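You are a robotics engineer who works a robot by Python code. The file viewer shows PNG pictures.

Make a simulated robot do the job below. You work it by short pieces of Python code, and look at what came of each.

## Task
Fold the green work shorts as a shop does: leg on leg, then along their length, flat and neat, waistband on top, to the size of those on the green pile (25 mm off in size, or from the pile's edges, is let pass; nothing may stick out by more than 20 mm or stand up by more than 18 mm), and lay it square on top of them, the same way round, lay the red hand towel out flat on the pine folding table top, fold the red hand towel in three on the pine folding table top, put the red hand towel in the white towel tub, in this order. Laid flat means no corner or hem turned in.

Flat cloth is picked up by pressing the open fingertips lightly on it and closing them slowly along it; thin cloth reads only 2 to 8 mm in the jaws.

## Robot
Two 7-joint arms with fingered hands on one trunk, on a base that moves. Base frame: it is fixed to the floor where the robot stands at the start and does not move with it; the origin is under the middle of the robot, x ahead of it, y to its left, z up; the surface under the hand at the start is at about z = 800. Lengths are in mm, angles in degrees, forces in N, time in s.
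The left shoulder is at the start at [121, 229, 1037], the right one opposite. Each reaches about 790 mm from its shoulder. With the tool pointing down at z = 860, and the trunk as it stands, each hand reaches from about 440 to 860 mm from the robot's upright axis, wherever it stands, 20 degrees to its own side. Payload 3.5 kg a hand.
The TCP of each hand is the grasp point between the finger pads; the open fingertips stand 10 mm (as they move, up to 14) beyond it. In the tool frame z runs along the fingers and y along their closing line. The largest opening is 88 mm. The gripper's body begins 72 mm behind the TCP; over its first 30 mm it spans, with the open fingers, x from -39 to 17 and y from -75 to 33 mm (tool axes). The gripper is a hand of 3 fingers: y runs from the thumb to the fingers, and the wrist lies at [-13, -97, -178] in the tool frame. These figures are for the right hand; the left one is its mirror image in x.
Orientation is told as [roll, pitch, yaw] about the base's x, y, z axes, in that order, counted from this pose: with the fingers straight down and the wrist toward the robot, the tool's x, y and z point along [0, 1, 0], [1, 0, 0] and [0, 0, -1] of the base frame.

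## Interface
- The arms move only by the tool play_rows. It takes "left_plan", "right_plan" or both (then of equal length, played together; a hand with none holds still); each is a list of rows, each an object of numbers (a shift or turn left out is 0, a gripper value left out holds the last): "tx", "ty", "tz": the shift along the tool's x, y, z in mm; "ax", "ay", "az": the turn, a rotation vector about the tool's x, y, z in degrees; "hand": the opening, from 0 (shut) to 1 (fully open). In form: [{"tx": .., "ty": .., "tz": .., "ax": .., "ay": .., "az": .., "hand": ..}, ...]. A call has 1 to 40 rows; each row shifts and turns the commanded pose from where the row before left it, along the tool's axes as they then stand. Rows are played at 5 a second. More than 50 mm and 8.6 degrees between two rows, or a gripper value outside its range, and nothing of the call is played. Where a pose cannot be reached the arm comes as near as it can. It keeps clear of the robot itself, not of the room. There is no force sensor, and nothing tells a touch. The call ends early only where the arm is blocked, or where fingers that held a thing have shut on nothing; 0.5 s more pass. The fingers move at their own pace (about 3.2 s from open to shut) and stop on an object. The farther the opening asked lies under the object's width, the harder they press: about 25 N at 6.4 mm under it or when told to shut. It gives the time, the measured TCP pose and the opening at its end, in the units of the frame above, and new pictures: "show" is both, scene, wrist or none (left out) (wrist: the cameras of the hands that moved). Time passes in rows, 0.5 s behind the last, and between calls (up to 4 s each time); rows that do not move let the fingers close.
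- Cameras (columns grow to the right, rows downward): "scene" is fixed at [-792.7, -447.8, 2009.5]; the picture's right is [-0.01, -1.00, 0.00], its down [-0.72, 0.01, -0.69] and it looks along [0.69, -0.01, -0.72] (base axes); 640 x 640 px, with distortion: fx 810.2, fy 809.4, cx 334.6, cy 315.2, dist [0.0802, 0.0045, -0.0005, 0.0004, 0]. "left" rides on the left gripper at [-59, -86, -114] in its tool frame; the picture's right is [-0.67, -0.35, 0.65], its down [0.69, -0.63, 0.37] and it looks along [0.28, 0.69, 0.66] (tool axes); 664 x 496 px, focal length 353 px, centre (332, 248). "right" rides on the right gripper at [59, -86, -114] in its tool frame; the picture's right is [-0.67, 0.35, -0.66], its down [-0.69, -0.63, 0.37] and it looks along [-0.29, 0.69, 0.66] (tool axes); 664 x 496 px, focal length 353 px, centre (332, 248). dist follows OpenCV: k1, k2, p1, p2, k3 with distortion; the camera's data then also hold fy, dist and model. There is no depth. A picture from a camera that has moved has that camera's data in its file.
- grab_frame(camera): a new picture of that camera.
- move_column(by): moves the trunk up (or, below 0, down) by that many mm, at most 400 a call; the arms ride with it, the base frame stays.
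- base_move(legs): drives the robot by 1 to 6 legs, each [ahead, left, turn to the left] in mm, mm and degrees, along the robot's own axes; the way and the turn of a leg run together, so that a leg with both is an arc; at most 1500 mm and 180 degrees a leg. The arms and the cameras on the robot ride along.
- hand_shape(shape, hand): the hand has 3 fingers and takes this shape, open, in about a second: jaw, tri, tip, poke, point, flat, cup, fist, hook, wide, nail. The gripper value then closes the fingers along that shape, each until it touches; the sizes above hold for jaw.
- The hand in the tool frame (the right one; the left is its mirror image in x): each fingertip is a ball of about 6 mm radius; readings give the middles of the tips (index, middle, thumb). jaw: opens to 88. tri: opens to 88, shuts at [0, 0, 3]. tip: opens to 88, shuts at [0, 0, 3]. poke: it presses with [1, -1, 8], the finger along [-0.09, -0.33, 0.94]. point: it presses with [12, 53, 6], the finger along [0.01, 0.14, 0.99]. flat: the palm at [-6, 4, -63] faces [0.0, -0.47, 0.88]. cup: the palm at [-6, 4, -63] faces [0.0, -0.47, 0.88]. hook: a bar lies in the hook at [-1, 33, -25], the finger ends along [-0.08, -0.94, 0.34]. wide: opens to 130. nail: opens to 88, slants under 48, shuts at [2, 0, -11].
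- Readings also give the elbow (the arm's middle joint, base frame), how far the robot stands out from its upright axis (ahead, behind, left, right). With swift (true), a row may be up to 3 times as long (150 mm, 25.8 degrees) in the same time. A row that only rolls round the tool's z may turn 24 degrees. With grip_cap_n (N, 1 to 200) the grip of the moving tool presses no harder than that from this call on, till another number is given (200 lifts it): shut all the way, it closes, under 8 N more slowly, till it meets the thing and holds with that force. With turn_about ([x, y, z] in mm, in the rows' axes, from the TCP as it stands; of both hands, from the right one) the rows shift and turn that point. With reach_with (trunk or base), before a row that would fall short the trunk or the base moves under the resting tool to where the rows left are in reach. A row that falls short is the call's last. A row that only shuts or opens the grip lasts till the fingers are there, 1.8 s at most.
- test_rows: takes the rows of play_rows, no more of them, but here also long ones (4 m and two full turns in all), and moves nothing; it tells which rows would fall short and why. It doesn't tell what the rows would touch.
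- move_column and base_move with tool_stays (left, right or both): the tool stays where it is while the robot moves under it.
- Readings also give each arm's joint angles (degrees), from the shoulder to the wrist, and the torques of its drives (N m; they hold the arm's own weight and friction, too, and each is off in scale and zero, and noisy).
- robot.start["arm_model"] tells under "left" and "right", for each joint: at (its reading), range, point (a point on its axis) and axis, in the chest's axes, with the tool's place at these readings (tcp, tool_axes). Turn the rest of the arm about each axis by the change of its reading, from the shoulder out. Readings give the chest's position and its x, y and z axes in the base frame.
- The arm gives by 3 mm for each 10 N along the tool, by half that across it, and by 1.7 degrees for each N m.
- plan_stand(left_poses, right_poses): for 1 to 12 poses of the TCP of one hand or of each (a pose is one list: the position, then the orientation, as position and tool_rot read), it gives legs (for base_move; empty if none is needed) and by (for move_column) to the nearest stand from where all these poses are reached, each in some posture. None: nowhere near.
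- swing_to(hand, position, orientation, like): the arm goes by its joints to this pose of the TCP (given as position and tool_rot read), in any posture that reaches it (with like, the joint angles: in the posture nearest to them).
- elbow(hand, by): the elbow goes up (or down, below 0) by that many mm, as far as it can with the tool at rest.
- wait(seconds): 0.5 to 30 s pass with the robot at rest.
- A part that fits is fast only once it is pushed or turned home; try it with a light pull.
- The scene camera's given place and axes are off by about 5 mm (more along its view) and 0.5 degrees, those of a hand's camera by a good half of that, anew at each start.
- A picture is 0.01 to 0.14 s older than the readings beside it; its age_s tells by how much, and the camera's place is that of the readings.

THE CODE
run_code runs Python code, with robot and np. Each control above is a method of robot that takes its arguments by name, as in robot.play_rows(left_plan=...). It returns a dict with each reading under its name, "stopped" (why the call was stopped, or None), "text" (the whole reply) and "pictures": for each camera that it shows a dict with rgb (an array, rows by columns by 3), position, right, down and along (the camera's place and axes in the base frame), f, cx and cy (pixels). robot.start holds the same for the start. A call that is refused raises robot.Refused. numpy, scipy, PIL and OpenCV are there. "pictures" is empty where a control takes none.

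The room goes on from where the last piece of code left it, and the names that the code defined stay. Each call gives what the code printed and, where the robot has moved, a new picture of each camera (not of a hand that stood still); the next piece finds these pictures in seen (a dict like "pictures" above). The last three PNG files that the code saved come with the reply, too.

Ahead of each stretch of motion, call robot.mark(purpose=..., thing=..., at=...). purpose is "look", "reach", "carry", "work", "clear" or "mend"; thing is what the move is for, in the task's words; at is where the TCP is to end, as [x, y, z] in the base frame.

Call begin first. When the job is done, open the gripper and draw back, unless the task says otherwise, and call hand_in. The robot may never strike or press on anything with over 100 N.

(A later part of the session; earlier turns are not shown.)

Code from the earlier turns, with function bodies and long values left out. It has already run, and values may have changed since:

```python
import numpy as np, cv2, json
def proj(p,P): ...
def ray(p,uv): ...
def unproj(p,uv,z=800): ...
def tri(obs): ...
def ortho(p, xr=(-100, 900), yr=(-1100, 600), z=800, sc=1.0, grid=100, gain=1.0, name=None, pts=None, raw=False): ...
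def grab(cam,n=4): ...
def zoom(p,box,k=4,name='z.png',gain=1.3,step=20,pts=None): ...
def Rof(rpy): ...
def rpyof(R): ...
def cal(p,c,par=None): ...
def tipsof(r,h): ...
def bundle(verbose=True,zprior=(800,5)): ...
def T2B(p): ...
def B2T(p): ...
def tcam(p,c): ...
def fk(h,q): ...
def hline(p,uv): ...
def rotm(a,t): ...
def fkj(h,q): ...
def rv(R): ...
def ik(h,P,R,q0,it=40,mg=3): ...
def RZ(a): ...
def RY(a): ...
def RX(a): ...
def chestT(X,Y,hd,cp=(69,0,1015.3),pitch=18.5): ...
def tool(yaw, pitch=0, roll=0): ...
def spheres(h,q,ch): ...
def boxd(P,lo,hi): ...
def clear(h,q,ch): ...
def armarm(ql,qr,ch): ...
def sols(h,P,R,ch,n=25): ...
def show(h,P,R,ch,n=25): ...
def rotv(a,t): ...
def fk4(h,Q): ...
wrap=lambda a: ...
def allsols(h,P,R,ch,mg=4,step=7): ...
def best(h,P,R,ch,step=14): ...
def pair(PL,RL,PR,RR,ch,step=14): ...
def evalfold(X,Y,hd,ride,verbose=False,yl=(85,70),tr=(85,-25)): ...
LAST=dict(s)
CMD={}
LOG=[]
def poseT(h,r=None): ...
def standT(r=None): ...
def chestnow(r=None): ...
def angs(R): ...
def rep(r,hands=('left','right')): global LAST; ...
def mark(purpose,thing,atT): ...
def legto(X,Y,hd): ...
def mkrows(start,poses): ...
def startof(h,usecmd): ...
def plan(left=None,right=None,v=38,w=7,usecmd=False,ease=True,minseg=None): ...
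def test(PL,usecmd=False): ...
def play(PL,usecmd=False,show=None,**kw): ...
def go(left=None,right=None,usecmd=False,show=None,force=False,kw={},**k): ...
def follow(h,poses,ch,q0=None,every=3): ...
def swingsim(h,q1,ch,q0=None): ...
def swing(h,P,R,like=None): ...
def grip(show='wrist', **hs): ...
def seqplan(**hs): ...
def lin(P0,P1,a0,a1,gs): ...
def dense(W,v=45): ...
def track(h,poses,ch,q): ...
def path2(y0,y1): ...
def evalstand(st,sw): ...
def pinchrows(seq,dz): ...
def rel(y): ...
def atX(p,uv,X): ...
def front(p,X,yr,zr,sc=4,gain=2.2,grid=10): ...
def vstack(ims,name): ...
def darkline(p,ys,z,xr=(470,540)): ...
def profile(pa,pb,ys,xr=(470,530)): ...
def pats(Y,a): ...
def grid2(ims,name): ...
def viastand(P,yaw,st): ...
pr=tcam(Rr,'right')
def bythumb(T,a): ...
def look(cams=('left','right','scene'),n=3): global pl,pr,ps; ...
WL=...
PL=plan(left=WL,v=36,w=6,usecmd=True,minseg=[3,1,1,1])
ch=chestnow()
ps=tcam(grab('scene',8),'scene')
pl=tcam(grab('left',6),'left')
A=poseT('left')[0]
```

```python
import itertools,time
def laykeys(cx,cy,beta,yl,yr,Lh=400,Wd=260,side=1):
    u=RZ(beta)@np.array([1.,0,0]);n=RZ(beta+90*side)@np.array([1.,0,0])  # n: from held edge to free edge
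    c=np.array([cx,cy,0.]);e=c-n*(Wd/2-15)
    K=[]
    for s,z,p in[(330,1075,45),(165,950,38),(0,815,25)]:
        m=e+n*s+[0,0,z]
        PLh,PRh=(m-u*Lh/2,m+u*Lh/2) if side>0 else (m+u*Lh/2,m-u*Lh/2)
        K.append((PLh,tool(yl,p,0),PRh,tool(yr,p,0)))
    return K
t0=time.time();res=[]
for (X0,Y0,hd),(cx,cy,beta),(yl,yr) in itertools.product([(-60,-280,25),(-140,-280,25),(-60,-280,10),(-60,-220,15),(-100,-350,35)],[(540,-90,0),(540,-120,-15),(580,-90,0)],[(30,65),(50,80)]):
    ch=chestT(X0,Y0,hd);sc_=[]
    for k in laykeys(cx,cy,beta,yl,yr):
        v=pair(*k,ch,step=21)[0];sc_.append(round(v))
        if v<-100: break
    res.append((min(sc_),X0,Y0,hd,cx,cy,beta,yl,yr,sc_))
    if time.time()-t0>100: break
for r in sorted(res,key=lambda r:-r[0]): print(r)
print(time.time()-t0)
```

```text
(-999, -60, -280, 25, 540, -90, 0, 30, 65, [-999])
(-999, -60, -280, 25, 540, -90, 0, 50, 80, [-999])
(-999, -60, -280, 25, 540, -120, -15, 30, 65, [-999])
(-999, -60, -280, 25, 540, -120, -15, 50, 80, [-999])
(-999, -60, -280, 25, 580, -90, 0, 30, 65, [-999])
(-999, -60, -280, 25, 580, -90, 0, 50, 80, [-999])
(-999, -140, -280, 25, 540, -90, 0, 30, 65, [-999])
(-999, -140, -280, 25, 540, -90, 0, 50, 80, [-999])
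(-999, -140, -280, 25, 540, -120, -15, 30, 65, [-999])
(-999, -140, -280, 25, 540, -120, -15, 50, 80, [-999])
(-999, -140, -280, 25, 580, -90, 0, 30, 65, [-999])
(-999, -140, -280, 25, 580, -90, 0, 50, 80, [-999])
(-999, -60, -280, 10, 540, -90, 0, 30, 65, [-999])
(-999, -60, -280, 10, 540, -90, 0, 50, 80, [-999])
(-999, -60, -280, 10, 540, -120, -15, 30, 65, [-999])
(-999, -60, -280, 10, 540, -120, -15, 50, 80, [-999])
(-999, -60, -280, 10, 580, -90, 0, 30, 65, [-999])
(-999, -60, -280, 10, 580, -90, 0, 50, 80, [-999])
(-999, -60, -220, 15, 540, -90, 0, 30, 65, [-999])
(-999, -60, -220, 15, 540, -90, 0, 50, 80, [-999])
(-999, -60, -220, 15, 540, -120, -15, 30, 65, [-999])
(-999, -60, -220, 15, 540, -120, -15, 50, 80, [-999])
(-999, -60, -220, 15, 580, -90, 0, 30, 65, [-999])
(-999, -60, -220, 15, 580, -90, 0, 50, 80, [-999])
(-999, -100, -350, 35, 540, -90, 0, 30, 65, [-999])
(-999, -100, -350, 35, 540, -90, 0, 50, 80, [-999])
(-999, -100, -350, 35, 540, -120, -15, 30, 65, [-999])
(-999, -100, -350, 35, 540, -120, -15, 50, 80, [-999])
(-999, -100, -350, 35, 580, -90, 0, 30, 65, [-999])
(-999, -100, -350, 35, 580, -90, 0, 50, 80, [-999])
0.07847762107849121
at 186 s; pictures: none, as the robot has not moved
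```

```python
def bestyaw(h,Ps,ch,yaws,pitches):
    out={}
    for y in yaws:
        sc_=[]
        for P,ps_ in zip(Ps,pitches):
            v=max(best(h,P,tool(y,p,0),ch,step=21)[1] for p in ps_);sc_.append(v)
            if v<0: break
        out[y]=round(min(sc_))
    return out
pit=[(30,50),(20,30)]
t0=time.time()
for side,stands,tw in [(1,[(-20,-230,20),(-20,-200,30),(-20,-170,15),(-60,-200,30)],[(500,-150,0),(520,-150,-15),(520,-130,-30)]),
                       (-1,[(-20,-150,-15),(-20,-100,-25),(-60,-100,-25),(-20,-200,-10)],[(500,-150,0),(520,-150,15),(520,-100,30),(520,-80,45)])]:
  for st in stands:
    ch=chestT(*st)
    for cx,cy,beta in tw:
        K=laykeys(cx,cy,beta,0,0,side=side);K=[K[0],K[2]]
        nrm=beta+90*side
        ys=[nrm-side*d for d in(0,20,40,60,80)]
        l=bestyaw('left',[k[0] for k in K],ch,ys,pit);r=bestyaw('right',[k[2] for k in K],ch,ys,pit)
        print(side,st,(cx,cy,beta),'L',list(l.values()),'R',list(r.values()))
print(time.time()-t0)
```

```text
1 (-20, -230, 20) (500, -150, 0) L [-999, -999, -999, -999, -999] R [-999, 60, 60, 60, 60]
1 (-20, -230, 20) (520, -150, -15) L [0, -8, -45, -45, -45] R [-999, 60, 60, 60, 60]
1 (-20, -230, 20) (520, -130, -30) L [-29, -45, -999, -999, -999] R [45, 54, 59, 60, -999]
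1 (-20, -200, 30) (500, -150, 0) L [-999, -999, -999, -999, -999] R [60, 60, 60, 60, 60]
1 (-20, -200, 30) (520, -150, -15) L [-999, -999, -999, -999, -45] R [56, 60, 60, 60, 60]
1 (-20, -200, 30) (520, -130, -30) L [-45, -45, -45, -999, -999] R [45, 54, 59, 60, 59]
1 (-20, -170, 15) (500, -150, 0) L [-999, -999, -999, -999, -999] R [-999, 60, 60, 60, 60]
1 (-20, -170, 15) (520, -150, -15) L [-999, -45, -999, -999, -999] R [-999, 60, 60, 60, 60]
1 (-20, -170, 15) (520, -130, -30) L [-36, -45, -45, -999, -3] R [45, 54, 59, 60, -999]
1 (-60, -200, 30) (500, -150, 0) L [-999, -19, -29, -32, -999] R [60, 60, 60, 60, 60]
1 (-60, -200, 30) (520, -150, -15) L [-21, -999, -999, -45, -42] R [56, 60, 60, 60, 60]
1 (-60, -200, 30) (520, -130, -30) L [-20, -43, -45, -18, 17] R [45, 54, 59, 60, 59]
-1 (-20, -150, -15) (500, -150, 0) L [-999, 60, 60, 60, 60] R [-999, -999, -999, -999, -999]
-1 (-20, -150, -15) (520, -150, 15) L [-999, 60, 60, 60, 60] R [-999, -2, -999, -999, -999]
-1 (-20, -150, -15) (520, -100, 30) L [45, 54, 59, 59, 59] R [-999, -999, -999, -45, -45]
-1 (-20, -150, -15) (520, -80, 45) L [39, 45, 48, 47, 43] R [-45, -45, -45, -999, -999]
-1 (-20, -100, -25) (500, -150, 0) L [60, 60, 60, 60, 60] R [-999, -999, -999, -999, -999]
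-1 (-20, -100, -25) (520, -150, 15) L [56, 60, 60, 60, 60] R [-999, -999, -999, -999, -45]
-1 (-20, -100, -25) (520, -100, 30) L [45, 54, 59, 60, 57] R [-999, -999, -999, -45, -45]
-1 (-20, -100, -25) (520, -80, 45) L [39, 46, 48, 40, 43] R [-45, -45, -45, -999, -999]
-1 (-60, -100, -25) (500, -150, 0) L [-999, 60, 60, 60, 60] R [-999, -999, -37, -999, -999]
-1 (-60, -100, -25) (520, -150, 15) L [-999, 60, 60, 60, 60] R [-999, -40, -45, -45, -35]
-1 (-60, -100, -25) (520, -100, 30) L [45, 54, 59, 60, 59] R [-36, -45, -45, -45, -12]
-1 (-60, -100, -25) (520, -80, 45) L [39, 45, 48, 47, 43] R [-33, -40, -37, 1, 41]
-1 (-20, -200, -10) (500, -150, 0) L [-999, 60, 60, 60, 60] R [-999, -999, -999, -999, -999]
-1 (-20, -200, -10) (520, -150, 15) L [-999, 60, 60, 60, 60] R [-999, -999, -32, -999, -999]
-1 (-20, -200, -10) (520, -100, 30) L [45, 54, 59, 60, 59] R [-999, -999, -999, -999, -45]
-1 (-20, -200, -10) (520, -80, 45) L [39, 45, 48, 47, 43] R [-45, -45, -45, -45, -999]
7.726346254348755
at 186 s; pictures: none, as the robot has not moved
```

```python
t0=time.time();res=[]
for side,stands,tw in [(1,list(itertools.product((-80,-120,-160),(-200,-280),(15,30))),[(560,-150,0),(560,-150,-15),(560,-120,-30),(560,-60,-15)]),
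                       (-1,list(itertools.product((-80,-120,-160),(-100,-200),(-10,-25))),[(560,-150,0),(560,-130,15),(560,-100,30),(560,-80,45)])]:
  for st in stands:
    ch=chestT(*st)
    for cx,cy,beta in tw:
        K=laykeys(cx,cy,beta,0,0,side=side);K=[K[0],K[2]]
        nrm=beta+90*side
        ys=[nrm-side*d for d in(20,40,60,80)]
        l=bestyaw('left',[k[0] for k in K],ch,ys,pit)
        if max(l.values())<15: continue
        r=bestyaw('right',[k[2] for k in K],ch,ys,pit)
        if max(r.values())<15: continue
        print(side,st,(cx,cy,beta),'L',list(l.values()),'R',list(r.values()))
print(time.time()-t0)
```

```text
1 (-80, -200, 30) (560, -120, -30) L [11, -999, 36, 60] R [14, 19, 21, -999]
1 (-120, -200, 30) (560, -150, 0) L [-50, -999, -999, 30] R [-999, -999, 60, -999]
-1 (-80, -100, -25) (560, -150, 0) L [-999, 60, 60, 60] R [-999, -999, -4, 15]
-1 (-80, -100, -25) (560, -100, 30) L [14, 19, 21, -999] R [-1, -10, 7, 39]
-1 (-120, -200, -25) (560, -130, 15) L [-999, 47, 52, 53] R [-999, -999, -999, 28]
-1 (-120, -200, -25) (560, -100, 30) L [-999, 19, 21, -999] R [-999, -999, 26, 35]
7.437185525894165
at 186 s; pictures: none, as the robot has not moved
```

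```python
def laykeys(cx,cy,beta,Lh=400,Wd=260,trav=290):
    u=RZ(beta)@np.array([1.,0,0]);n=RZ(beta-90)@np.array([1.,0,0]);e=np.array([cx,cy,0.])-n*(Wd/2-15)
    return [(e+n*s+[0,0,z]+u*Lh/2,e+n*s+[0,0,z]-u*Lh/2) for s,z in[(trav,1050),(0,815)]]
def corners(cx,cy,beta,Ln=430,Wd=260):
    u=RZ(beta)@np.array([1.,0,0]);n=RZ(beta-90)@np.array([1.,0,0]);c=np.array([cx,cy,805.])
    return [c+a*u*Ln/2+b*n*Wd/2 for a,b in[(1,-1),(-1,-1),(-1,1),(1,1)]]
t0=time.time()
for cx,cy,beta in [(540,-70,45),(540,-60,55),(540,-60,65)]:
  print('==',cx,cy,beta,[c[:2].round().tolist() for c in corners(cx,cy,beta)])
  K=laykeys(cx,cy,beta);print([[p[:2].round().tolist() for p in k] for k in K])
  for st in itertools.product((-90,-140),(-60,-130,-200),(-5,-20)):
    ch=chestT(*st);nrm=beta-90
    l=bestyaw('left',[k[0] for k in K],ch,[nrm+d for d in(-30,-15,0,15)],[(45,55),(20,30)])
    r=bestyaw('right',[k[1] for k in K],ch,[nrm+d for d in(0,20,40,60)],[(45,55),(20,30)])
    print(st,'L',list(l.values()),'R',list(r.values()))
print(time.time()-t0)
```

```text
== 540 -70 45 [[600.0, 174.0], [296.0, -130.0], [480.0, -314.0], [784.0, -10.0]]
[[[805.0, -52.0], [522.0, -335.0]], [[600.0, 153.0], [317.0, -130.0]]]
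(-90, -60, -5) L [-999, -999, -999, -999] R [2, 4, -999, -999]
(-90, -60, -20) L [-999, -999, 49, 54] R [31, 22, 30, 55]
(-90, -130, -5) L [-999, -999, -999, 54] R [47, 26, 21, 34]
(-90, -130, -20) L [-999, -999, 49, 54] R [17, -1, 8, 33]
(-90, -200, -5) L [-999, -999, -999, 54] R [27, 20, 5, 28]
(-90, -200, -20) L [-999, -999, 49, 54] R [-999, -13, -15, 10]
(-140, -60, -5) L [-999, -999, -999, -999] R [60, 60, 60, 60]
(-140, -60, -20) L [-999, -999, -999, 54] R [49, 56, 60, 60]
(-140, -130, -5) L [-999, -999, -999, -999] R [56, 60, 60, 60]
(-140, -130, -20) L [-999, -999, -999, 54] R [22, 18, 52, 60]
(-140, -200, -5) L [-999, -999, -999, -999] R [33, 41, 60, 60]
(-140, -200, -20) L [-999, -999, -999, 54] R [-999, 38, 32, 54]
== 540 -60 55 [[557.0, 191.0], [310.0, -162.0], [523.0, -311.0], [770.0, 42.0]]
[[[798.0, 3.0], [569.0, -324.0]], [[561.0, 170.0], [331.0, -158.0]]]
(-90, -60, -5) L [-999, -999, 60, 49] R [25, -999, -999, -999]
(-90, -60, -20) L [-999, 34, 60, 60] R [45, 45, 60, 60]
(-90, -130, -5) L [-999, -999, 60, 60] R [50, 37, 41, -999]
(-90, -130, -20) L [-999, 34, 60, 60] R [23, 12, 39, 60]
(-90, -200, -5) L [-999, -999, -999, 60] R [44, 31, 35, 56]
(-90, -200, -20) L [-999, -999, 60, 60] R [9, 0, 17, 49]
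(-140, -60, -5) L [-999, -999, -999, -999] R [60, 57, 60, 60]
(-140, -60, -20) L [-999, -999, 60, 60] R [57, 60, 60, 60]
(-140, -130, -5) L [-999, -999, -999, -999] R [60, 57, 60, 60]
(-140, -130, -20) L [-999, -999, 60, 60] R [37, 60, 60, 60]
(-140, -200, -5) L [-999, -999, -999, -999] R [50, 57, 60, 60]
(-140, -200, -20) L [-999, -999, -999, 60] R [12, 48, 60, 60]
== 540 -60 65 [[513.0, 190.0], [331.0, -200.0], [567.0, -310.0], [749.0, 80.0]]
[[[783.0, 47.0], [614.0, -315.0]], [[520.0, 170.0], [351.0, -193.0]]]
(-90, -60, -5) L [-999, 51, 50, 26] R [60, -999, -999, -999]
(-90, -60, -20) L [27, 51, 60, 60] R [57, 60, 60, 60]
(-90, -130, -5) L [-999, 51, 60, 58] R [60, 48, -999, -999]
(-90, -130, -20) L [-999, 51, 60, 60] R [39, 58, 60, 60]
(-90, -200, -5) L [-999, -999, 60, 60] R [57, 42, 60, 60]
(-90, -200, -20) L [-999, 51, 60, 60] R [17, 35, 60, 60]
(-140, -60, -5) L [-999, -999, -999, 36] R [60, 60, 60, 60]
(-140, -60, -20) L [-999, 51, 60, 60] R [60, 60, 60, 60]
(-140, -130, -5) L [-999, -999, -999, 60] R [53, 60, 60, 60]
(-140, -130, -20) L [-999, -999, 60, 60] R [60, 60, 60, 60]
(-140, -200, -5) L [-999, -999, -999, 60] R [57, 60, 60, 60]
(-140, -200, -20) L [-999, -999, 60, 60] R [48, 60, 60, 60]
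6.134207487106323
at 186 s; pictures: none, as the robot has not moved
```

```python
def foldkeys(cx,cy,beta,which,Ln=430,Wd=260):
    u=RZ(beta)@np.array([1.,0,0]);v=RZ(beta+90)@np.array([1.,0,0]);c=np.array([cx,cy,0.])
    ss=[(-Ln/2+25,810),(-Ln/6,940),(Ln/6-10,825)] if which==1 else [(Ln/2-25,810),(Ln/6,940),(-Ln/6+10,830)]
    return [(c+u*s+v*(Wd/2-20)+[0,0,z],c+u*s-v*(Wd/2-20)+[0,0,z]) for s,z in ss]
t0=time.time()
for cx,cy,beta in [(540,-60,50),(540,-60,60)]:
  print('==',cx,cy,beta)
  for which,pt in[(1,[(0,),(0,),(0,-10)]),(2,[(0,),(15,),(25,)])]:
   K=foldkeys(cx,cy,beta,which);print([[p[:2].round().tolist() for p in k] for k in K])
   for st in ([(-60,-420,35),(-20,-420,40),(-60,-350,30),(-60,-480,40),(-100,-400,30)] if which==1 else [(-20,-420,40),(0,-350,30),(30,-350,35),(20,-400,45),(30,-300,30)]):
    ch=chestT(*st)
    l=bestyaw('left',[k[0] for k in K],ch,[beta+d for d in(-45,-30,-15,0)],pt)
    r=bestyaw('right',[k[1] for k in K],ch,[beta+d for d in(-15,0,15,30)],pt)
    print(which,st,'L',list(l.values()),'R',list(r.values()))
print(time.time()-t0)
print([ (l['stands out']) for l in LOG[::12]])
print(robot.start.get('text','')[:1500])
```

```text
== 540 -60 50
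[[[334.0, -135.0], [502.0, -276.0]], [[410.0, -44.0], [578.0, -186.0]], [[495.0, 58.0], [664.0, -83.0]]]
1 (-60, -420, 35) L [60, 60, 60, 60] R [60, 60, 60, -999]
1 (-20, -420, 40) L [60, 60, 60, 60] R [60, 60, 60, 60]
1 (-60, -350, 30) L [60, 60, 60, 60] R [60, 60, 60, 60]
1 (-60, -480, 40) L [60, 60, 60, 60] R [60, 60, -999, -999]
1 (-100, -400, 30) L [60, 60, 60, 60] R [-999, -999, -999, -999]
[[[578.0, 156.0], [746.0, 15.0]], [[502.0, 66.0], [670.0, -76.0]], [[416.0, -37.0], [585.0, -178.0]]]
2 (-20, -420, 40) L [-999, -999, -999, -999] R [-999, -999, -999, -999]
2 (0, -350, 30) L [60, 60, 60, 25] R [-999, -999, -999, -999]
2 (30, -350, 35) L [60, 60, 60, 60] R [60, 60, -999, -999]
2 (20, -400, 45) L [-999, -999, -999, -999] R [60, 60, -999, -999]
2 (30, -300, 30) L [-999, 38, 60, 60] R [60, 60, 60, -999]
== 540 -60 60
[[[350.0, -170.0], [540.0, -280.0]], [[409.0, -67.0], [599.0, -177.0]], [[476.0, 48.0], [666.0, -62.0]]]
1 (-60, -420, 35) L [60, 60, 60, 60] R [60, -999, -999, -999]
1 (-20, -420, 40) L [60, 60, 60, 60] R [60, 60, 60, 60]
1 (-60, -350, 30) L [60, 60, 60, 60] R [60, 60, 60, -999]
1 (-60, -480, 40) L [60, 60, 60, 60] R [-999, -999, -999, -999]
1 (-100, -400, 30) L [60, 60, 60, 60] R [-999, -999, -999, -999]
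[[[540.0, 160.0], [730.0, 50.0]], [[481.0, 57.0], [671.0, -53.0]], [[414.0, -58.0], [604.0, -168.0]]]
2 (-20, -420, 40) L [-999, -999, -999, -999] R [-999, -999, -999, -999]
2 (0, -350, 30) L [60, 60, 19, 60] R [-999, -999, -999, -999]
2 (30, -350, 35) L [60, 60, -999, 60] R [-999, -999, -999, -999]
2 (20, -400, 45) L [60, 60, 60, 27] R [-999, -999, -999, -999]
2 (30, -300, 30) L [18, 55, 58, 0] R [60, 60, -999, -999]
3.6301968097686768
[[470.0, 260.0, 290.0, 580.0], [570.0, 240.0, 310.0, 590.0], [540.0, 260.0, 310.0, 600.0], [840.0, 260.0, 370.0, 340.0]]
time: 0.0
left_position: [399.7, -68.0, 1207.1]
left_tool_rot: [0.2, -0.1, 0.1]
left_gripper_width: 87.8
left_shape: jaw
left_fingertips: [[-5.7, 49.2, 1.6], [8.4, 49.8, 3.1], [-0.3, -50.5, 1.1]]
left_joint angles: [160.8, 36.1, -72.3, 81.1, 153.3, -132.6, 130.9]
left_joint torques: [9.26, 5.4, 2.94, -4.35, -0.35, -0.13, -0.1]
left_elbow: [295.0, 215.0, 1284.0]
right_position: [272.4, -419.4, 995.7]
right_tool_rot: [0.0, 0.3, 0.2]
right_gripper_width: 87.5
right_shape: jaw
right_fingertips: [[5.1, 48.8, 2.1], [-9.2, 50.3, 3.1], [-0.1, -50.5, 1.1]]
right_joint angles: [-41.8, 65.6, 103.9, 138.0, 144.2, -109.3, 56.6]
right_joint torques: [-3.13, 5.46, 3.43, -2.44, -0.11, 0.09, 0.11]
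right_elbow: [-42.0, -510.0, 1004.0]
trunk travel left (down, up): [-105.0, 349.0]
robot x, y, heading: [-1.6, -1.0, -0.1]
stands out: [460.0, 240.0, 290.0, 580.0]
chest position: [67.6, -1.8, 1015.3]
chest axes: [[0.9484, 0.0006, -0.3169], [0.0, 1.0, 0.0018], [0.3169, -0.0017, 0.9484]]
at 186 s; pictures: none, as the robot has not moved
```

```python
S1=(-115,-95,-20);ch=chestT(*S1)
def Rshake(phi,dip=0,tw=0):
    z=np.array([np.cos(np.radians(phi))*np.cos(np.radians(dip)),np.sin(np.radians(phi))*np.cos(np.radians(dip)),-np.sin(np.radians(dip))])
    y=np.array([np.sin(np.radians(phi)),-np.cos(np.radians(phi)),0]);x=np.cross(y,z)
    return np.stack([x,y,z],1)@RZ(tw)
print(angs(Rshake(0)),angs(Rshake(0,30)))
for A in [(520,-150,1400),(520,-50,1400),(560,-150,1400),(480,-100,1400),(480,0,1400)]:
  for yw in (10,25,40,55):
    A=np.array(A,float);dy=yw+35
    B=A+RZ(dy)@np.array([-55,51,-380.]);phi=-73+dy
    l=best('left',A,tool(yw,52,0),ch)[1]
    r=[round(best('right',B,Rshake(phi+dp,dip),ch)[1]) for dp in(0,25) for dip in(0,30)]
    print(A,yw,'B',B.round(),'phi',phi,'L',round(l),'R',r)
```

```text
[-90.  -0.  90.] [-90.  -0.  60.]
[ 520. -150. 1400.] 10 B [ 445. -153. 1020.] phi -28 L 60 R [5, -2, 1, 42]
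[ 520. -150. 1400.] 25 B [ 448. -172. 1020.] phi -13 L 50 R [36, 7, 60, 60]
[ 520. -150. 1400.] 40 B [ 457. -190. 1020.] phi 2 L -999 R [60, 60, 60, 60]
[ 520. -150. 1400.] 55 B [ 469. -205. 1020.] phi 17 L -999 R [60, 60, 60, 60]
[ 520.  -50. 1400.] 10 B [ 445.  -53. 1020.] phi -28 L 60 R [-999, -999, 4, 16]
[ 520.  -50. 1400.] 25 B [ 448.  -72. 1020.] phi -13 L 60 R [-10, 8, 49, 40]
[ 520.  -50. 1400.] 40 B [ 457.  -90. 1020.] phi 2 L 60 R [42, 36, 60, 60]
[ 520.  -50. 1400.] 55 B [ 469. -105. 1020.] phi 17 L -999 R [60, 55, 60, 60]
[ 560. -150. 1400.] 10 B [ 485. -153. 1020.] phi -28 L 60 R [-999, -999, 57, 50]
[ 560. -150. 1400.] 25 B [ 488. -172. 1020.] phi -13 L -999 R [41, 43, 60, 60]
[ 560. -150. 1400.] 40 B [ 497. -190. 1020.] phi 2 L -999 R [60, 60, 60, 60]
[ 560. -150. 1400.] 55 B [ 509. -205. 1020.] phi 17 L -999 R [60, 60, 60, 60]
[ 480. -100. 1400.] 10 B [ 405. -103. 1020.] phi -28 L 60 R [-999, -9, -52, 22]
[ 480. -100. 1400.] 25 B [ 408. -122. 1020.] phi -13 L 60 R [-29, -9, 46, 33]
[ 480. -100. 1400.] 40 B [ 417. -140. 1020.] phi 2 L 48 R [-22, 34, 60, 60]
[ 480. -100. 1400.] 55 B [ 429. -155. 1020.] phi 17 L -999 R [60, 60, 60, 60]
[ 480.    0. 1400.] 10 B [ 405.   -3. 1020.] phi -28 L 60 R [-999, -999, -999, -999]
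[ 480.    0. 1400.] 25 B [ 408.  -22. 1020.] phi -13 L 60 R [-999, -999, 4, 23]
[ 480.    0. 1400.] 40 B [ 417.  -40. 1020.] phi 2 L 60 R [15, 16, 38, 48]
[ 480.    0. 1400.] 55 B [ 429.  -55. 1020.] phi 17 L 60 R [50, 41, 60, 60]
at 186 s; pictures: none, as the robot has not moved
```

```python
st0=standT()
def carried(h,st):
    P,R=poseT(h);x,y,a=standT();Q=RZ(st[2]-a);return Q@(P-[x,y,0])+[st[0],st[1],0],Q@R
def simplan(h,start,W,ch,q0=None,v=38,w=7,every=2):
    old=CMD.get(h);CMD[h]=start
    try: PL=plan(**{h:W},v=v,w=w,usecmd=True)
    finally:
        if old is None: CMD.pop(h)
        else: CMD[h]=old
    return follow(h,PL[h],ch,q0=q0,every=every)
sl=carried('left',S1);sr=carried('right',S1);print(sl[0],sr[0])
A=np.array([530,-90,1400.]);yw=22
ql=simplan('left',sl,[(A,tool(yw,52,0))],ch)
B=A+RZ(yw+35)@np.array([-55,51,-380.]);Rg=Rshake(8,25);print('B',B)
for q in allsols('right',B,Rg,ch,step=14): print('   ',q.round(),spheres('right',q,ch)[0][3].round(),np.round(clear('right',q,ch)))
qr=simplan('right',sr,[(B-Rg[:,2]*90,Rg),(B+Rg[:,2]*15,Rg)],ch)
```

```text
[ 527.5606552 -167.802846  1400.6      ] [ 420.67943809 -427.2676325   954.6       ]
0 [ 528. -163. 1401.] [ 126.   44.  -15.   72.   66. -100.   51.] 0 [ 354.   55. 1166.] [238. 212. 128.]
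2 [ 528. -146. 1400.] [ 128.   44.  -20.   74.   60. -109.   61.] 0 [ 350.   51. 1173.] [238. 212. 118.]
4 [ 529. -128. 1400.] [ 130.   42.  -24.   73.   54. -119.   70.] 0 [ 344.   41. 1181.] [238. 213. 101.]
6 [ 529. -109. 1400.] [ 133.   40.  -28.   70.   48. -128.   77.] 0 [ 336.   26. 1189.] [239. 214.  92.]
8 [ 530.  -93. 1400.] [ 135.   37.  -32.   64.   42. -134.   82.] 0 [ 329.   12. 1195.] [239. 214.  91.]
9 [ 530.  -90. 1400.] [ 135.   37.  -32.   63.   41. -135.   83.] 0 [ 327.    9. 1196.] [239. 215.  92.]
B [ 457.27265411 -108.35029045 1020.        ]
    [122.   4. -70.  83. 142. 156. -75.] [ 225. -318. 1070.] [364. 204.  48.]
    [ 148.    7.  -98.   83. -153.  116.  -26.] [ 179. -285. 1185.] [364. 204.  -0.]
    [ 161.    4. -112.   83. -129.   96.  -12.] [ 139. -246. 1221.] [364. 204. -40.]
    [ 122.    4.  -70.   83.   96. -156. -121.] [ 225. -318. 1070.] [364. 204.  48.]
    [ 135.    7.  -84.   83.   99. -135. -125.] [ 208. -310. 1133.] [364. 204.  45.]
    [ 148.    7.  -98.   83.  104. -116. -129.] [ 179. -285. 1185.] [364. 204.  -0.]
    [ 161.    4. -112.   83.  109.  -96. -134.] [ 139. -246. 1221.] [364. 204. -40.]
0 [ 416. -409.  966.] [  94.   56.  -45.  108.   93. -110.   96.] 0 [ 117. -593. 1022.] [186. 191. 160.]
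2 [ 401. -344. 1000.] [ 102.   53.  -50.  115.   96. -117.  122.] 0 [ 138. -572. 1053.] [207. 210. 135.]
4 [ 390. -283. 1026.] [ 112.   48.  -56.  118.   98. -124.  150.] 0 [ 161. -538. 1090.] [241. 239.  87.]
6 [ 383. -231. 1043.] [ 161.   44. -108.  118.   97.  -80.  169.] 0 [  86. -439. 1276.] [340. 262.  17.]
7 [ 381. -208. 1048.] [ 167.   39. -112.  114.  102.  -75.  169.] 18 [  75. -405. 1293.] [374. 273.  -1.]
8 [ 379. -187. 1052.] [ 167.   36. -110.  109.  107.  -76.  169.] 37 [  80. -391. 1293.] [388. 282. -16.]
9 [ 378. -169. 1055.] [ 167.   33. -109.  104.  112.  -77.  169.] 57 [  85. -377. 1291.] [402. 289. -27.]
10 [ 377. -153. 1057.] [ 167.   31. -108.   99.  116.  -77.  169.] 76 [  90. -363. 1289.] [416. 294. -29.]
11 [ 377. -140. 1058.] [ 167.   28. -108.   94.  120.  -78.  169.] 95 [  94. -348. 1286.] [430. 297. -27.]
12 [ 377. -129. 1058.] [ 167.   24. -109.   89.  123.  -78.  169.] 114 [  99. -334. 1282.] [428. 299. -25.]
13 [ 376. -121. 1058.] [ 167.   21. -111.   83.  128.  -78.  169.] 132 [ 104. -318. 1277.] [418. 300. -30.]
14 [ 389. -114. 1052.] [ 167.   16. -114.   76.  131.  -78.  169.] 130 [ 111. -291. 1267.] [402. 292. -55.]
15 [ 426. -109. 1035.] [ 167.  -16. -143.   41.  161.  -87.  169.] 109 [ 121. -167. 1173.] [330. 258. -30.]
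16 [ 456. -107. 1021.] [ 167.  -15. -144.   45.  158.  -78.  169.] 90 [ 122. -171. 1176.] [344. 242. -35.]
17 [ 471. -106. 1014.] [ 167.  -14. -144.   48.  155.  -73.  169.] 83 [ 123. -174. 1180.] [342. 234. -38.]
at 186 s; pictures: none, as the robot has not moved
```

```python
ps0=ps;A0=poseT('left');
S1=(-115,-95,-19)
mark('carry','red hand towel',carried('left',S1)[0])
rep(robot.base_move(legs=[legto(*S1)]));CMD.clear()
ps=tcam(grab('scene',8),'scene');pl=tcam(grab('left',3),'left');pr=tcam(grab('right',3),'right')
zoom(ps,(180,0,380,280),k=5,name='z1.png',gain=1.5,step=10)
zoom(pr,(0,0,664,496),k=1.5,name='z2.png',gain=1.2,step=50)
```

```text
t 188.3 stopped: None stand [-113.6  -96.3  -19.2] chest z 1015.6 out [680.0, 250.0, 370.0, 470.0]
  left [ 532.5 -158.  1399.3] ypr [-33.9  52.    0. ] w 2.2 elb [ 353.   64. 1166.] q [126, 44, -14, 72, 69, -98, 49] tipz [4.4, 1.7, 1.1]
  right [ 429.6 -419.7  954.2] ypr [-10.8   5.2  -0.2] w 69.1 elb [ 121. -594. 1017.] q [92, 57, -44, 107, 93, -108, 89] tipz [2.8, 2.4, 2.5]
at 196 s; pictures: scene, right, left, z1.png, z2.png
```

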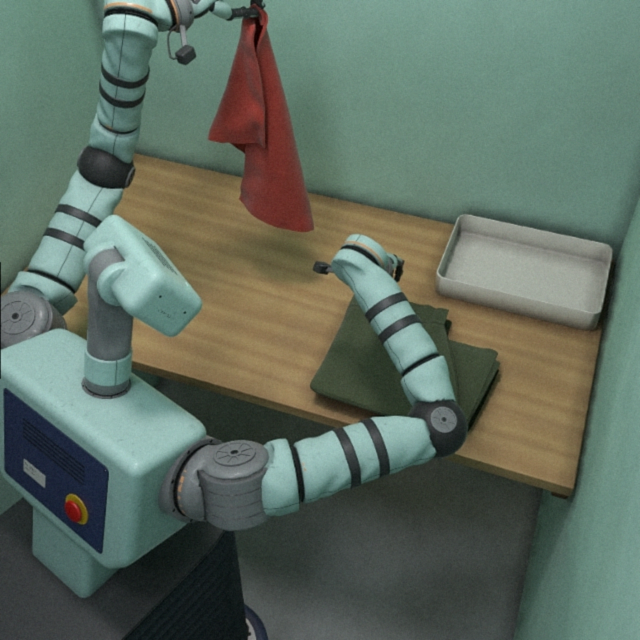

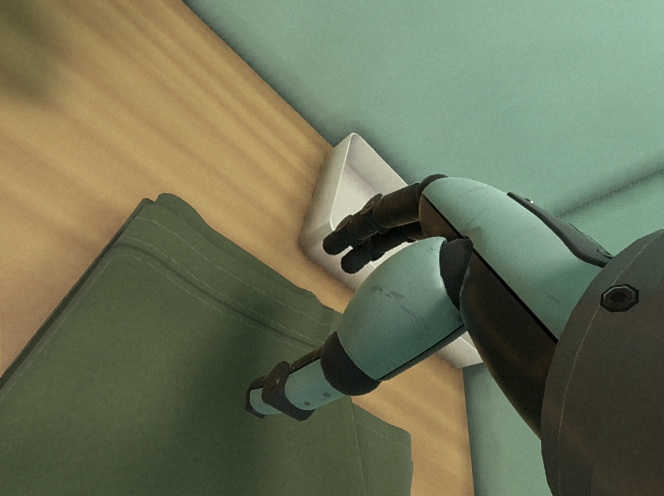

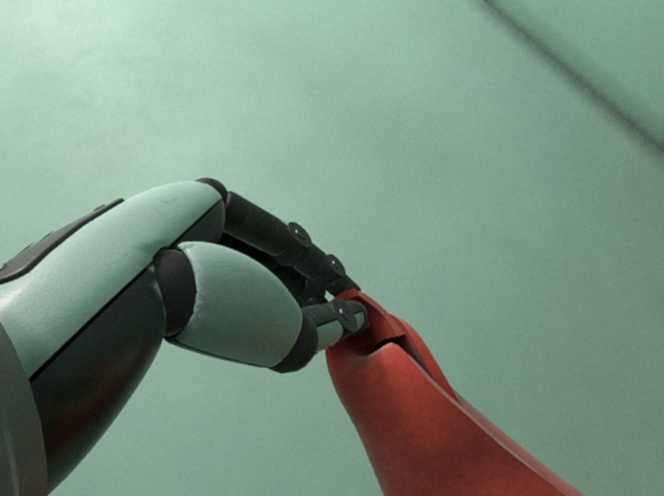

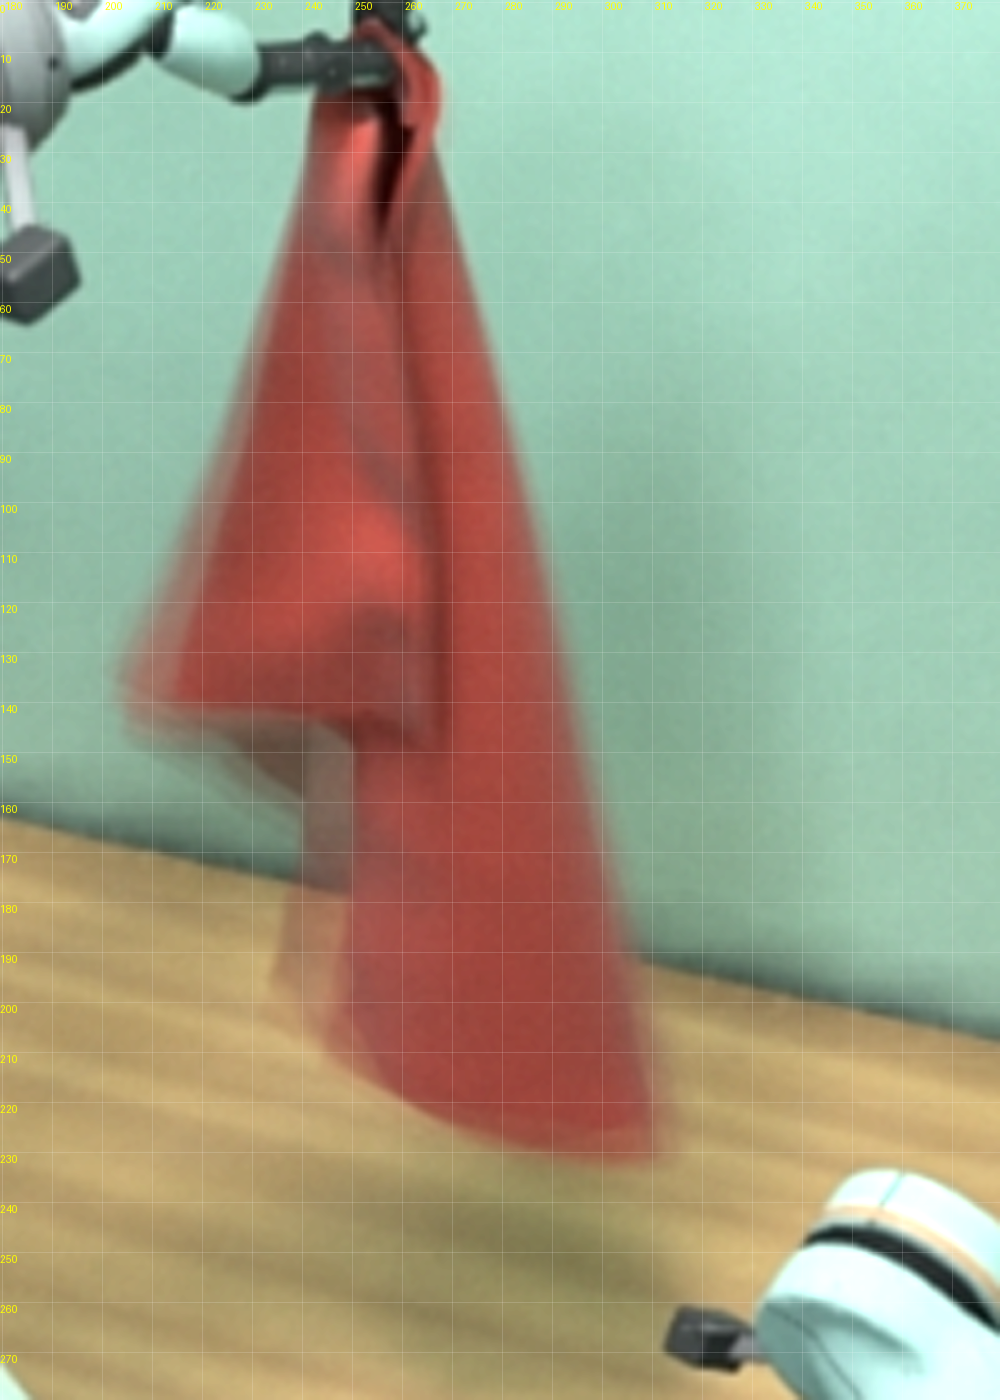

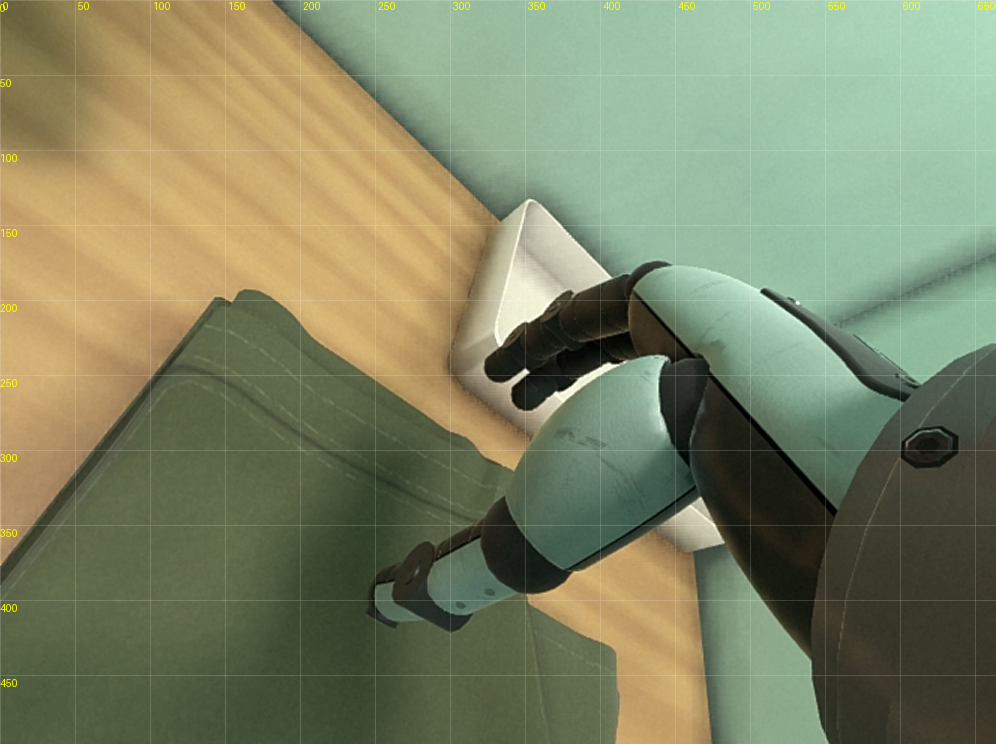

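```python
ps=tcam(grab('scene',8),'scene');pl=tcam(grab('left',4),'left')
zoom(ps,(190,0,330,240),k=6,name='z1.png',gain=1.7,step=10)
zoom(pl,(280,240,620,496),k=4,name='z2.png',gain=1.6)
```

```text
at 200 s; pictures: z1.png, z2.png
```

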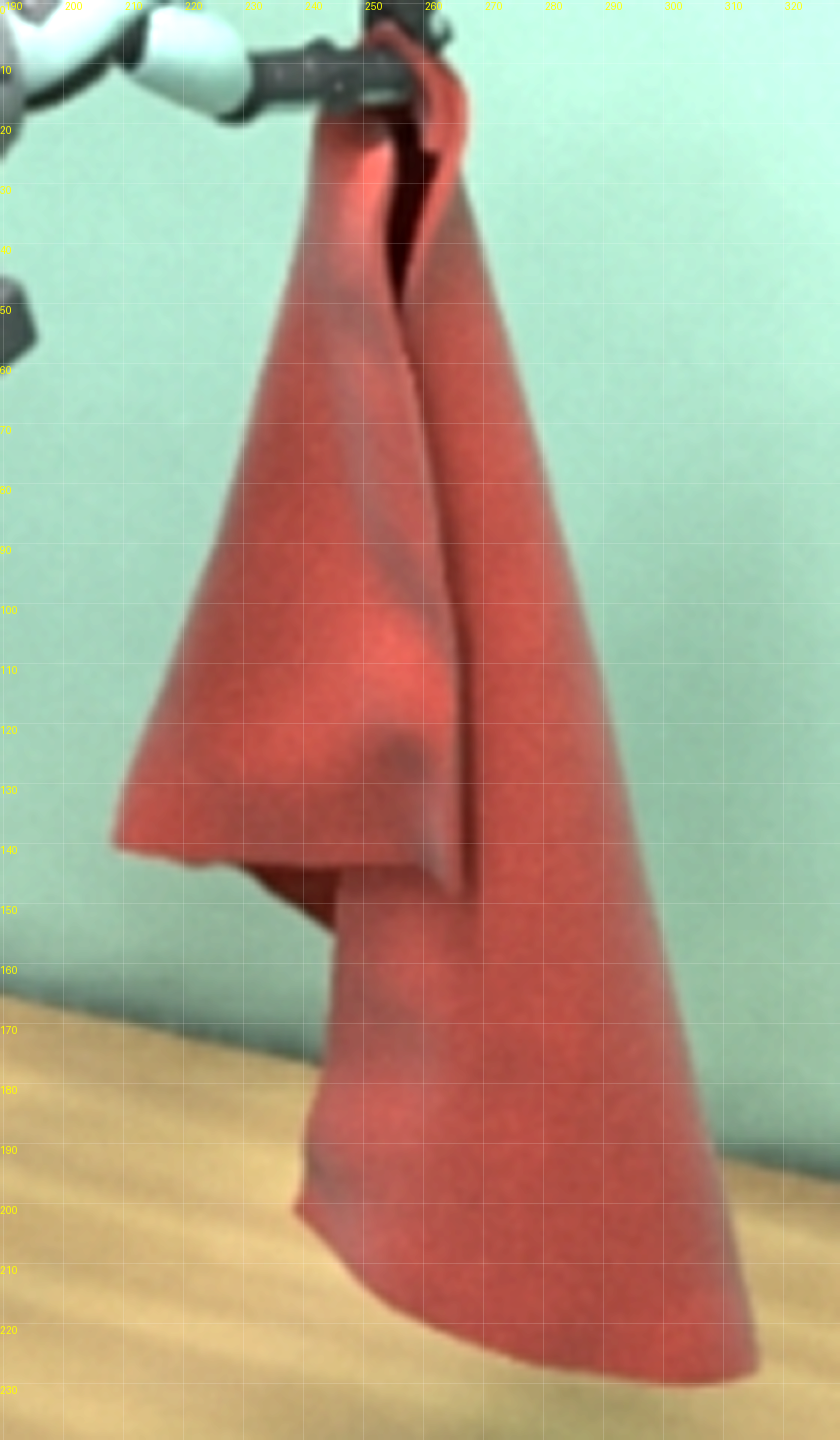

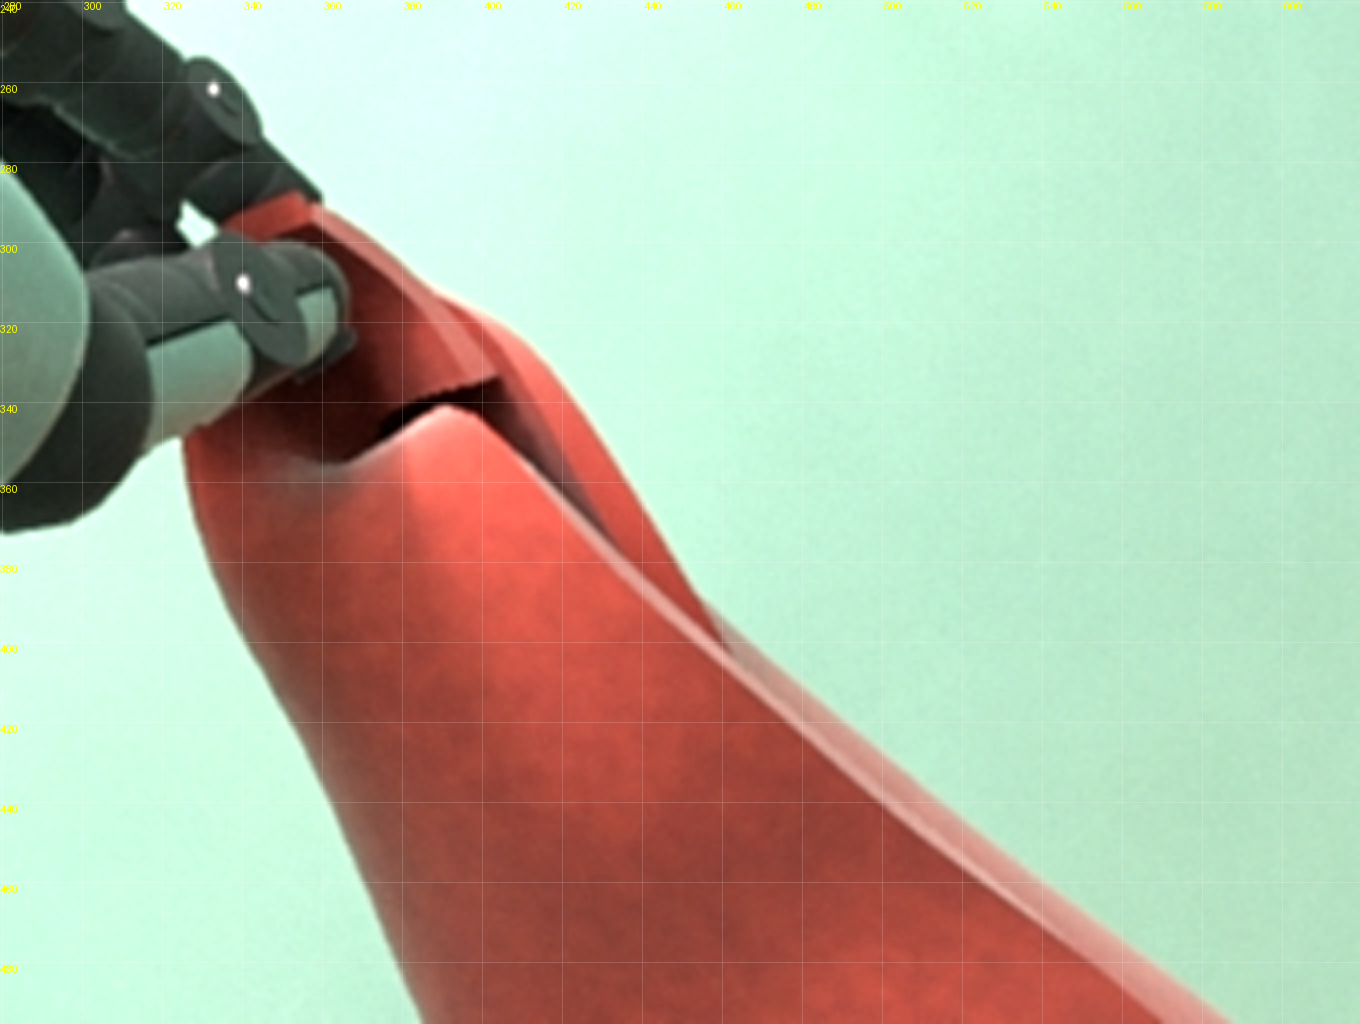

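```python
A=poseT('left')[0];print(A,ps['position'])
for nm,uv in dict(D=(266,148.5),Dl=(208,141),Dm=(245,143.5),B=(238.5,201),R=(316,227),Rm=(297,148)).items():
    print(nm,[(atX(ps,uv,X).round().tolist(),round(np.linalg.norm(atX(ps,uv,X)-A))) for X in (460,490,520,550)])
# the A-D edge in two cameras
for uvl in [(432,378),(500,440),(575,495)]:
    best_=None
    for uvs in [(254+ (v-40)*0.19 if v<100 else 265.5,v) for v in range(30,148,2)]:
        P,e=tri([(pl,uvl),(ps,uvs)]);e=np.abs(np.array(e)).sum()
        if best_ is None or e<best_[0]: best_=(e,P,uvs)
    print(uvl,best_)
ch=chestnow()
D=atX(ps,(266,148.5),500)
for yw in(-30,-10,10,30):
  for rl in(45,60,75,90):
    for pt in (0,25):
      Sx=allsols('right',D,tool(yw,pt,rl),ch,step=14)
      Sx=[q for q in Sx if q[5]<0 and q[6]>0 and min(clear('right',q,ch))>25]
      print(yw,pt,rl,len(Sx),[ (q[[2,4,5,6]].round().astype(int).tolist()) for q in Sx[::3]])
```

```text
[ 532.54362795 -157.99839978 1399.3       ] [-586.62797954 -695.63664206 2008.35608201]
D [([460.0, -194.0, 1194.0], 221), ([490.0, -180.0, 1170.0], 234), ([520.0, -165.0, 1147.0], 253), ([550.0, -151.0, 1124.0], 276)]
Dl [([460.0, -84.0, 1183.0], 240), ([490.0, -67.0, 1160.0], 260), ([520.0, -49.0, 1136.0], 285), ([550.0, -32.0, 1112.0], 314)]
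Dm [([460.0, -155.0, 1195.0], 217), ([490.0, -140.0, 1171.0], 232), ([520.0, -124.0, 1148.0], 254), ([550.0, -109.0, 1125.0], 279)]
B [([460.0, -130.0, 1063.0], 345), ([490.0, -113.0, 1036.0], 368), ([520.0, -97.0, 1009.0], 395), ([550.0, -81.0, 982.0], 425)]
R [([460.0, -281.0, 1044.0], 383), ([490.0, -269.0, 1016.0], 401), ([520.0, -258.0, 989.0], 423), ([550.0, -246.0, 961.0], 447)]
Rm [([460.0, -251.0, 1208.0], 225), ([490.0, -239.0, 1185.0], 233), ([520.0, -226.0, 1162.0], 247), ([550.0, -213.0, 1139.0], 266)]
(432, 378) (np.float64(2.4999999999999996), array([ 511.46826279, -163.66545927, 1361.95645317]), (253.62, 38))
(500, 440) (np.float64(1.2000000000000002), array([ 512.59680122, -166.56159058, 1330.83574638]), (257.04, 56))
(575, 495) (np.float64(3.4), array([ 508.47249345, -171.35116381, 1304.87819703]), (260.08, 72))
-30 0 45 10 [[14, 48, -132, 109], [-28, 82, -112, 128], [-70, 101, -77, 127], [-112, 124, -46, 114]]
-30 25 45 9 [[0, 31, -111, 90], [-42, 63, -97, 124], [-84, 72, -67, 139]]
-30 0 60 10 [[14, 44, -120, 107], [-28, 73, -97, 132], [-70, 86, -63, 139], [-112, 96, -30, 139]]
-30 25 60 8 [[0, 32, -97, 88], [-42, 52, -79, 127], [-84, 52, -55, 153]]
-30 0 75 8 [[14, 38, -104, 104], [-28, 61, -83, 137], [-70, 64, -52, 158]]
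-30 25 75 6 [[0, 33, -79, 84], [-42, 38, -61, 132]]
-30 0 90 4 [[0, 38, -83, 113], [-42, 44, -60, 157]]
-30 25 90 4 [[-14, 33, -52, 98], [-56, 11, -42, 164]]
-10 0 45 11 [[14, 67, -126, 94], [28, 56, -130, 88], [-56, 109, -75, 96], [-98, 138, -48, 79]]
-10 25 45 11 [[14, 47, -108, 68], [-28, 69, -81, 92], [-70, 77, -48, 104], [-112, 74, -18, 119]]
-10 0 60 11 [[14, 68, -115, 96], [28, 59, -121, 90], [-56, 104, -58, 99], [-98, 135, -29, 79]]
-10 25 60 9 [[14, 54, -96, 67], [-28, 69, -63, 90], [-70, 67, -30, 110]]
-10 0 75 11 [[0, 74, -91, 100], [28, 60, -109, 89], [-56, 95, -40, 106], [-98, 134, -10, 76]]
-10 25 75 7 [[14, 61, -82, 63], [-28, 69, -45, 85], [-70, 42, -13, 130]]
-10 0 90 7 [[14, 65, -87, 93], [-28, 76, -48, 109], [-70, 68, -13, 132]]
-10 25 90 6 [[0, 74, -56, 61], [-28, 76, -27, 73]]
10 0 45 16 [[0, 94, -112, 74], [-14, 103, -103, 73], [-42, 123, -86, 67], [70, 37, -131, 57], [-84, 157, -65, 50], [-140, -136, -61, 18]]
10 25 45 11 [[0, 80, -93, 59], [28, 65, -111, 52], [-42, 102, -56, 58], [-84, 135, -27, 37]]
10 0 60 15 [[14, 89, -111, 77], [28, 80, -119, 77], [-42, 127, -73, 67], [70, 49, -131, 65], [-112, -159, -50, 24]]
10 25 60 9 [[14, 82, -94, 54], [28, 75, -103, 52], [-42, 116, -45, 46]]
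10 0 75 11 [[0, 101, -90, 78], [28, 84, -110, 79], [-42, 132, -59, 64], [-112, -140, -45, 11]]
10 25 75 8 [[14, 92, -84, 50], [28, 85, -95, 49], [-42, 136, -39, 30]]
10 0 90 10 [[14, 94, -89, 79], [28, 87, -100, 79], [-42, 138, -45, 59], [-98, -136, -38, 3]]
10 25 90 7 [[14, 103, -77, 44], [28, 95, -87, 45], [140, 34, -124, 20]]
30 0 45 0 []
30 25 45 13 [[14, 97, -104, 38], [28, 87, -112, 38], [-42, 139, -69, 23], [70, 59, -127, 31], [112, 22, -125, 12]]
30 0 60 0 []
30 25 60 13 [[14, 109, -100, 35], [28, 99, -107, 37], [-42, 156, -72, 18], [84, 59, -127, 32], [126, 20, -125, 15]]
30 0 75 0 []
30 25 75 14 [[14, 121, -98, 32], [42, 100, -109, 36], [56, 90, -115, 36], [84, 69, -123, 34], [126, 31, -125, 23]]
30 0 90 19 [[28, 111, -108, 62], [-14, 146, -93, 54], [56, 89, -118, 64], [84, 67, -124, 62], [-98, -129, -85, 30], [126, 27, -125, 51], [-140, -81, -96, 26]]
30 25 90 0 []
at 200 s; pictures: none, as the robot has not moved
```

```python
Rg=tool(-8,10,72);Pg=np.array([462,-268,1185.])
print(Rg.round(2))
PL=plan(right=[((440,-360,1080),tool(-10,8,38),0.5),(Pg,Rg)],v=40,w=7.5)
q=follow('right',PL['right'],ch,every=2)
A_,ra=spheres('left',np.array(LAST['left_joint angles']),ch);B_,rb=spheres('right',q,ch)
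print((np.linalg.norm(A_[:,None]-B_[None],axis=2)-ra[:,None]-rb[None]).min())
mark('reach','red hand towel',(497,-170,1178))
if test(PL): play(PL)
look()
zoom(ps,(190,0,400,260),k=4,name='z1.png',gain=1.5,step=10)
zoom(pr,(100,60,500,460),k=3,name='z2.png',gain=1.4)
```

```text
[[-0.12  0.98  0.19]
 [ 0.33 -0.14  0.93]
 [ 0.94  0.17 -0.3 ]]
0 [ 430. -416.  966.] [  91.   58.  -42.  106.   94. -105.   88.] 0 [ 122. -596. 1016.] [183. 183. 165.]
2 [ 433. -399. 1009.] [ 91.  58. -35. 103.  98. -99.  86.] 0 [ 119. -598. 1019.] [181. 187. 166.]
4 [ 437. -375. 1055.] [ 91.  57. -29. 101. 102. -92.  86.] 0 [ 123. -594. 1017.] [185. 184. 164.]
6 [ 443. -347. 1099.] [ 91.  53. -24.  98. 103. -85.  87.] 0 [ 135. -585. 1012.] [194. 174. 159.]
8 [ 451. -311. 1142.] [ 92.  47. -21.  95. 101. -77.  89.] 0 [ 155. -566. 1005.] [213. 159. 149.]
10 [ 460. -276. 1178.] [ 93.  41. -19.  93.  97. -69.  90.] 0 [ 175. -541.  997.] [238. 146. 138.]
11 [ 462. -268. 1185.] [ 93.  40. -18.  92.  96. -68.  91.] 0 [ 180. -535.  996.] [244. 143. 135.]
220.3124705124182
test: ['every row is in reach']
t 202.8 stopped: None stand [-113.5  -96.4  -19.2] chest z 1015.8 out [660.0, 250.0, 370.0, 400.0]
  right [ 461.2 -267.7 1185.3] ypr [-8.1 10.1 72. ] w 43.6 elb [ 177. -537. 1000.] q [93, 40, -19, 93, 96, -67, 92] tipz [3.0, 3.0, 2.4]
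  >> ["right joints allow a turn about the tool's z of: [90.0, -110.0]"]
   err right [-0.8  0.3  0.3]
at 203 s; pictures: scene, right, z1.png, z2.png
```

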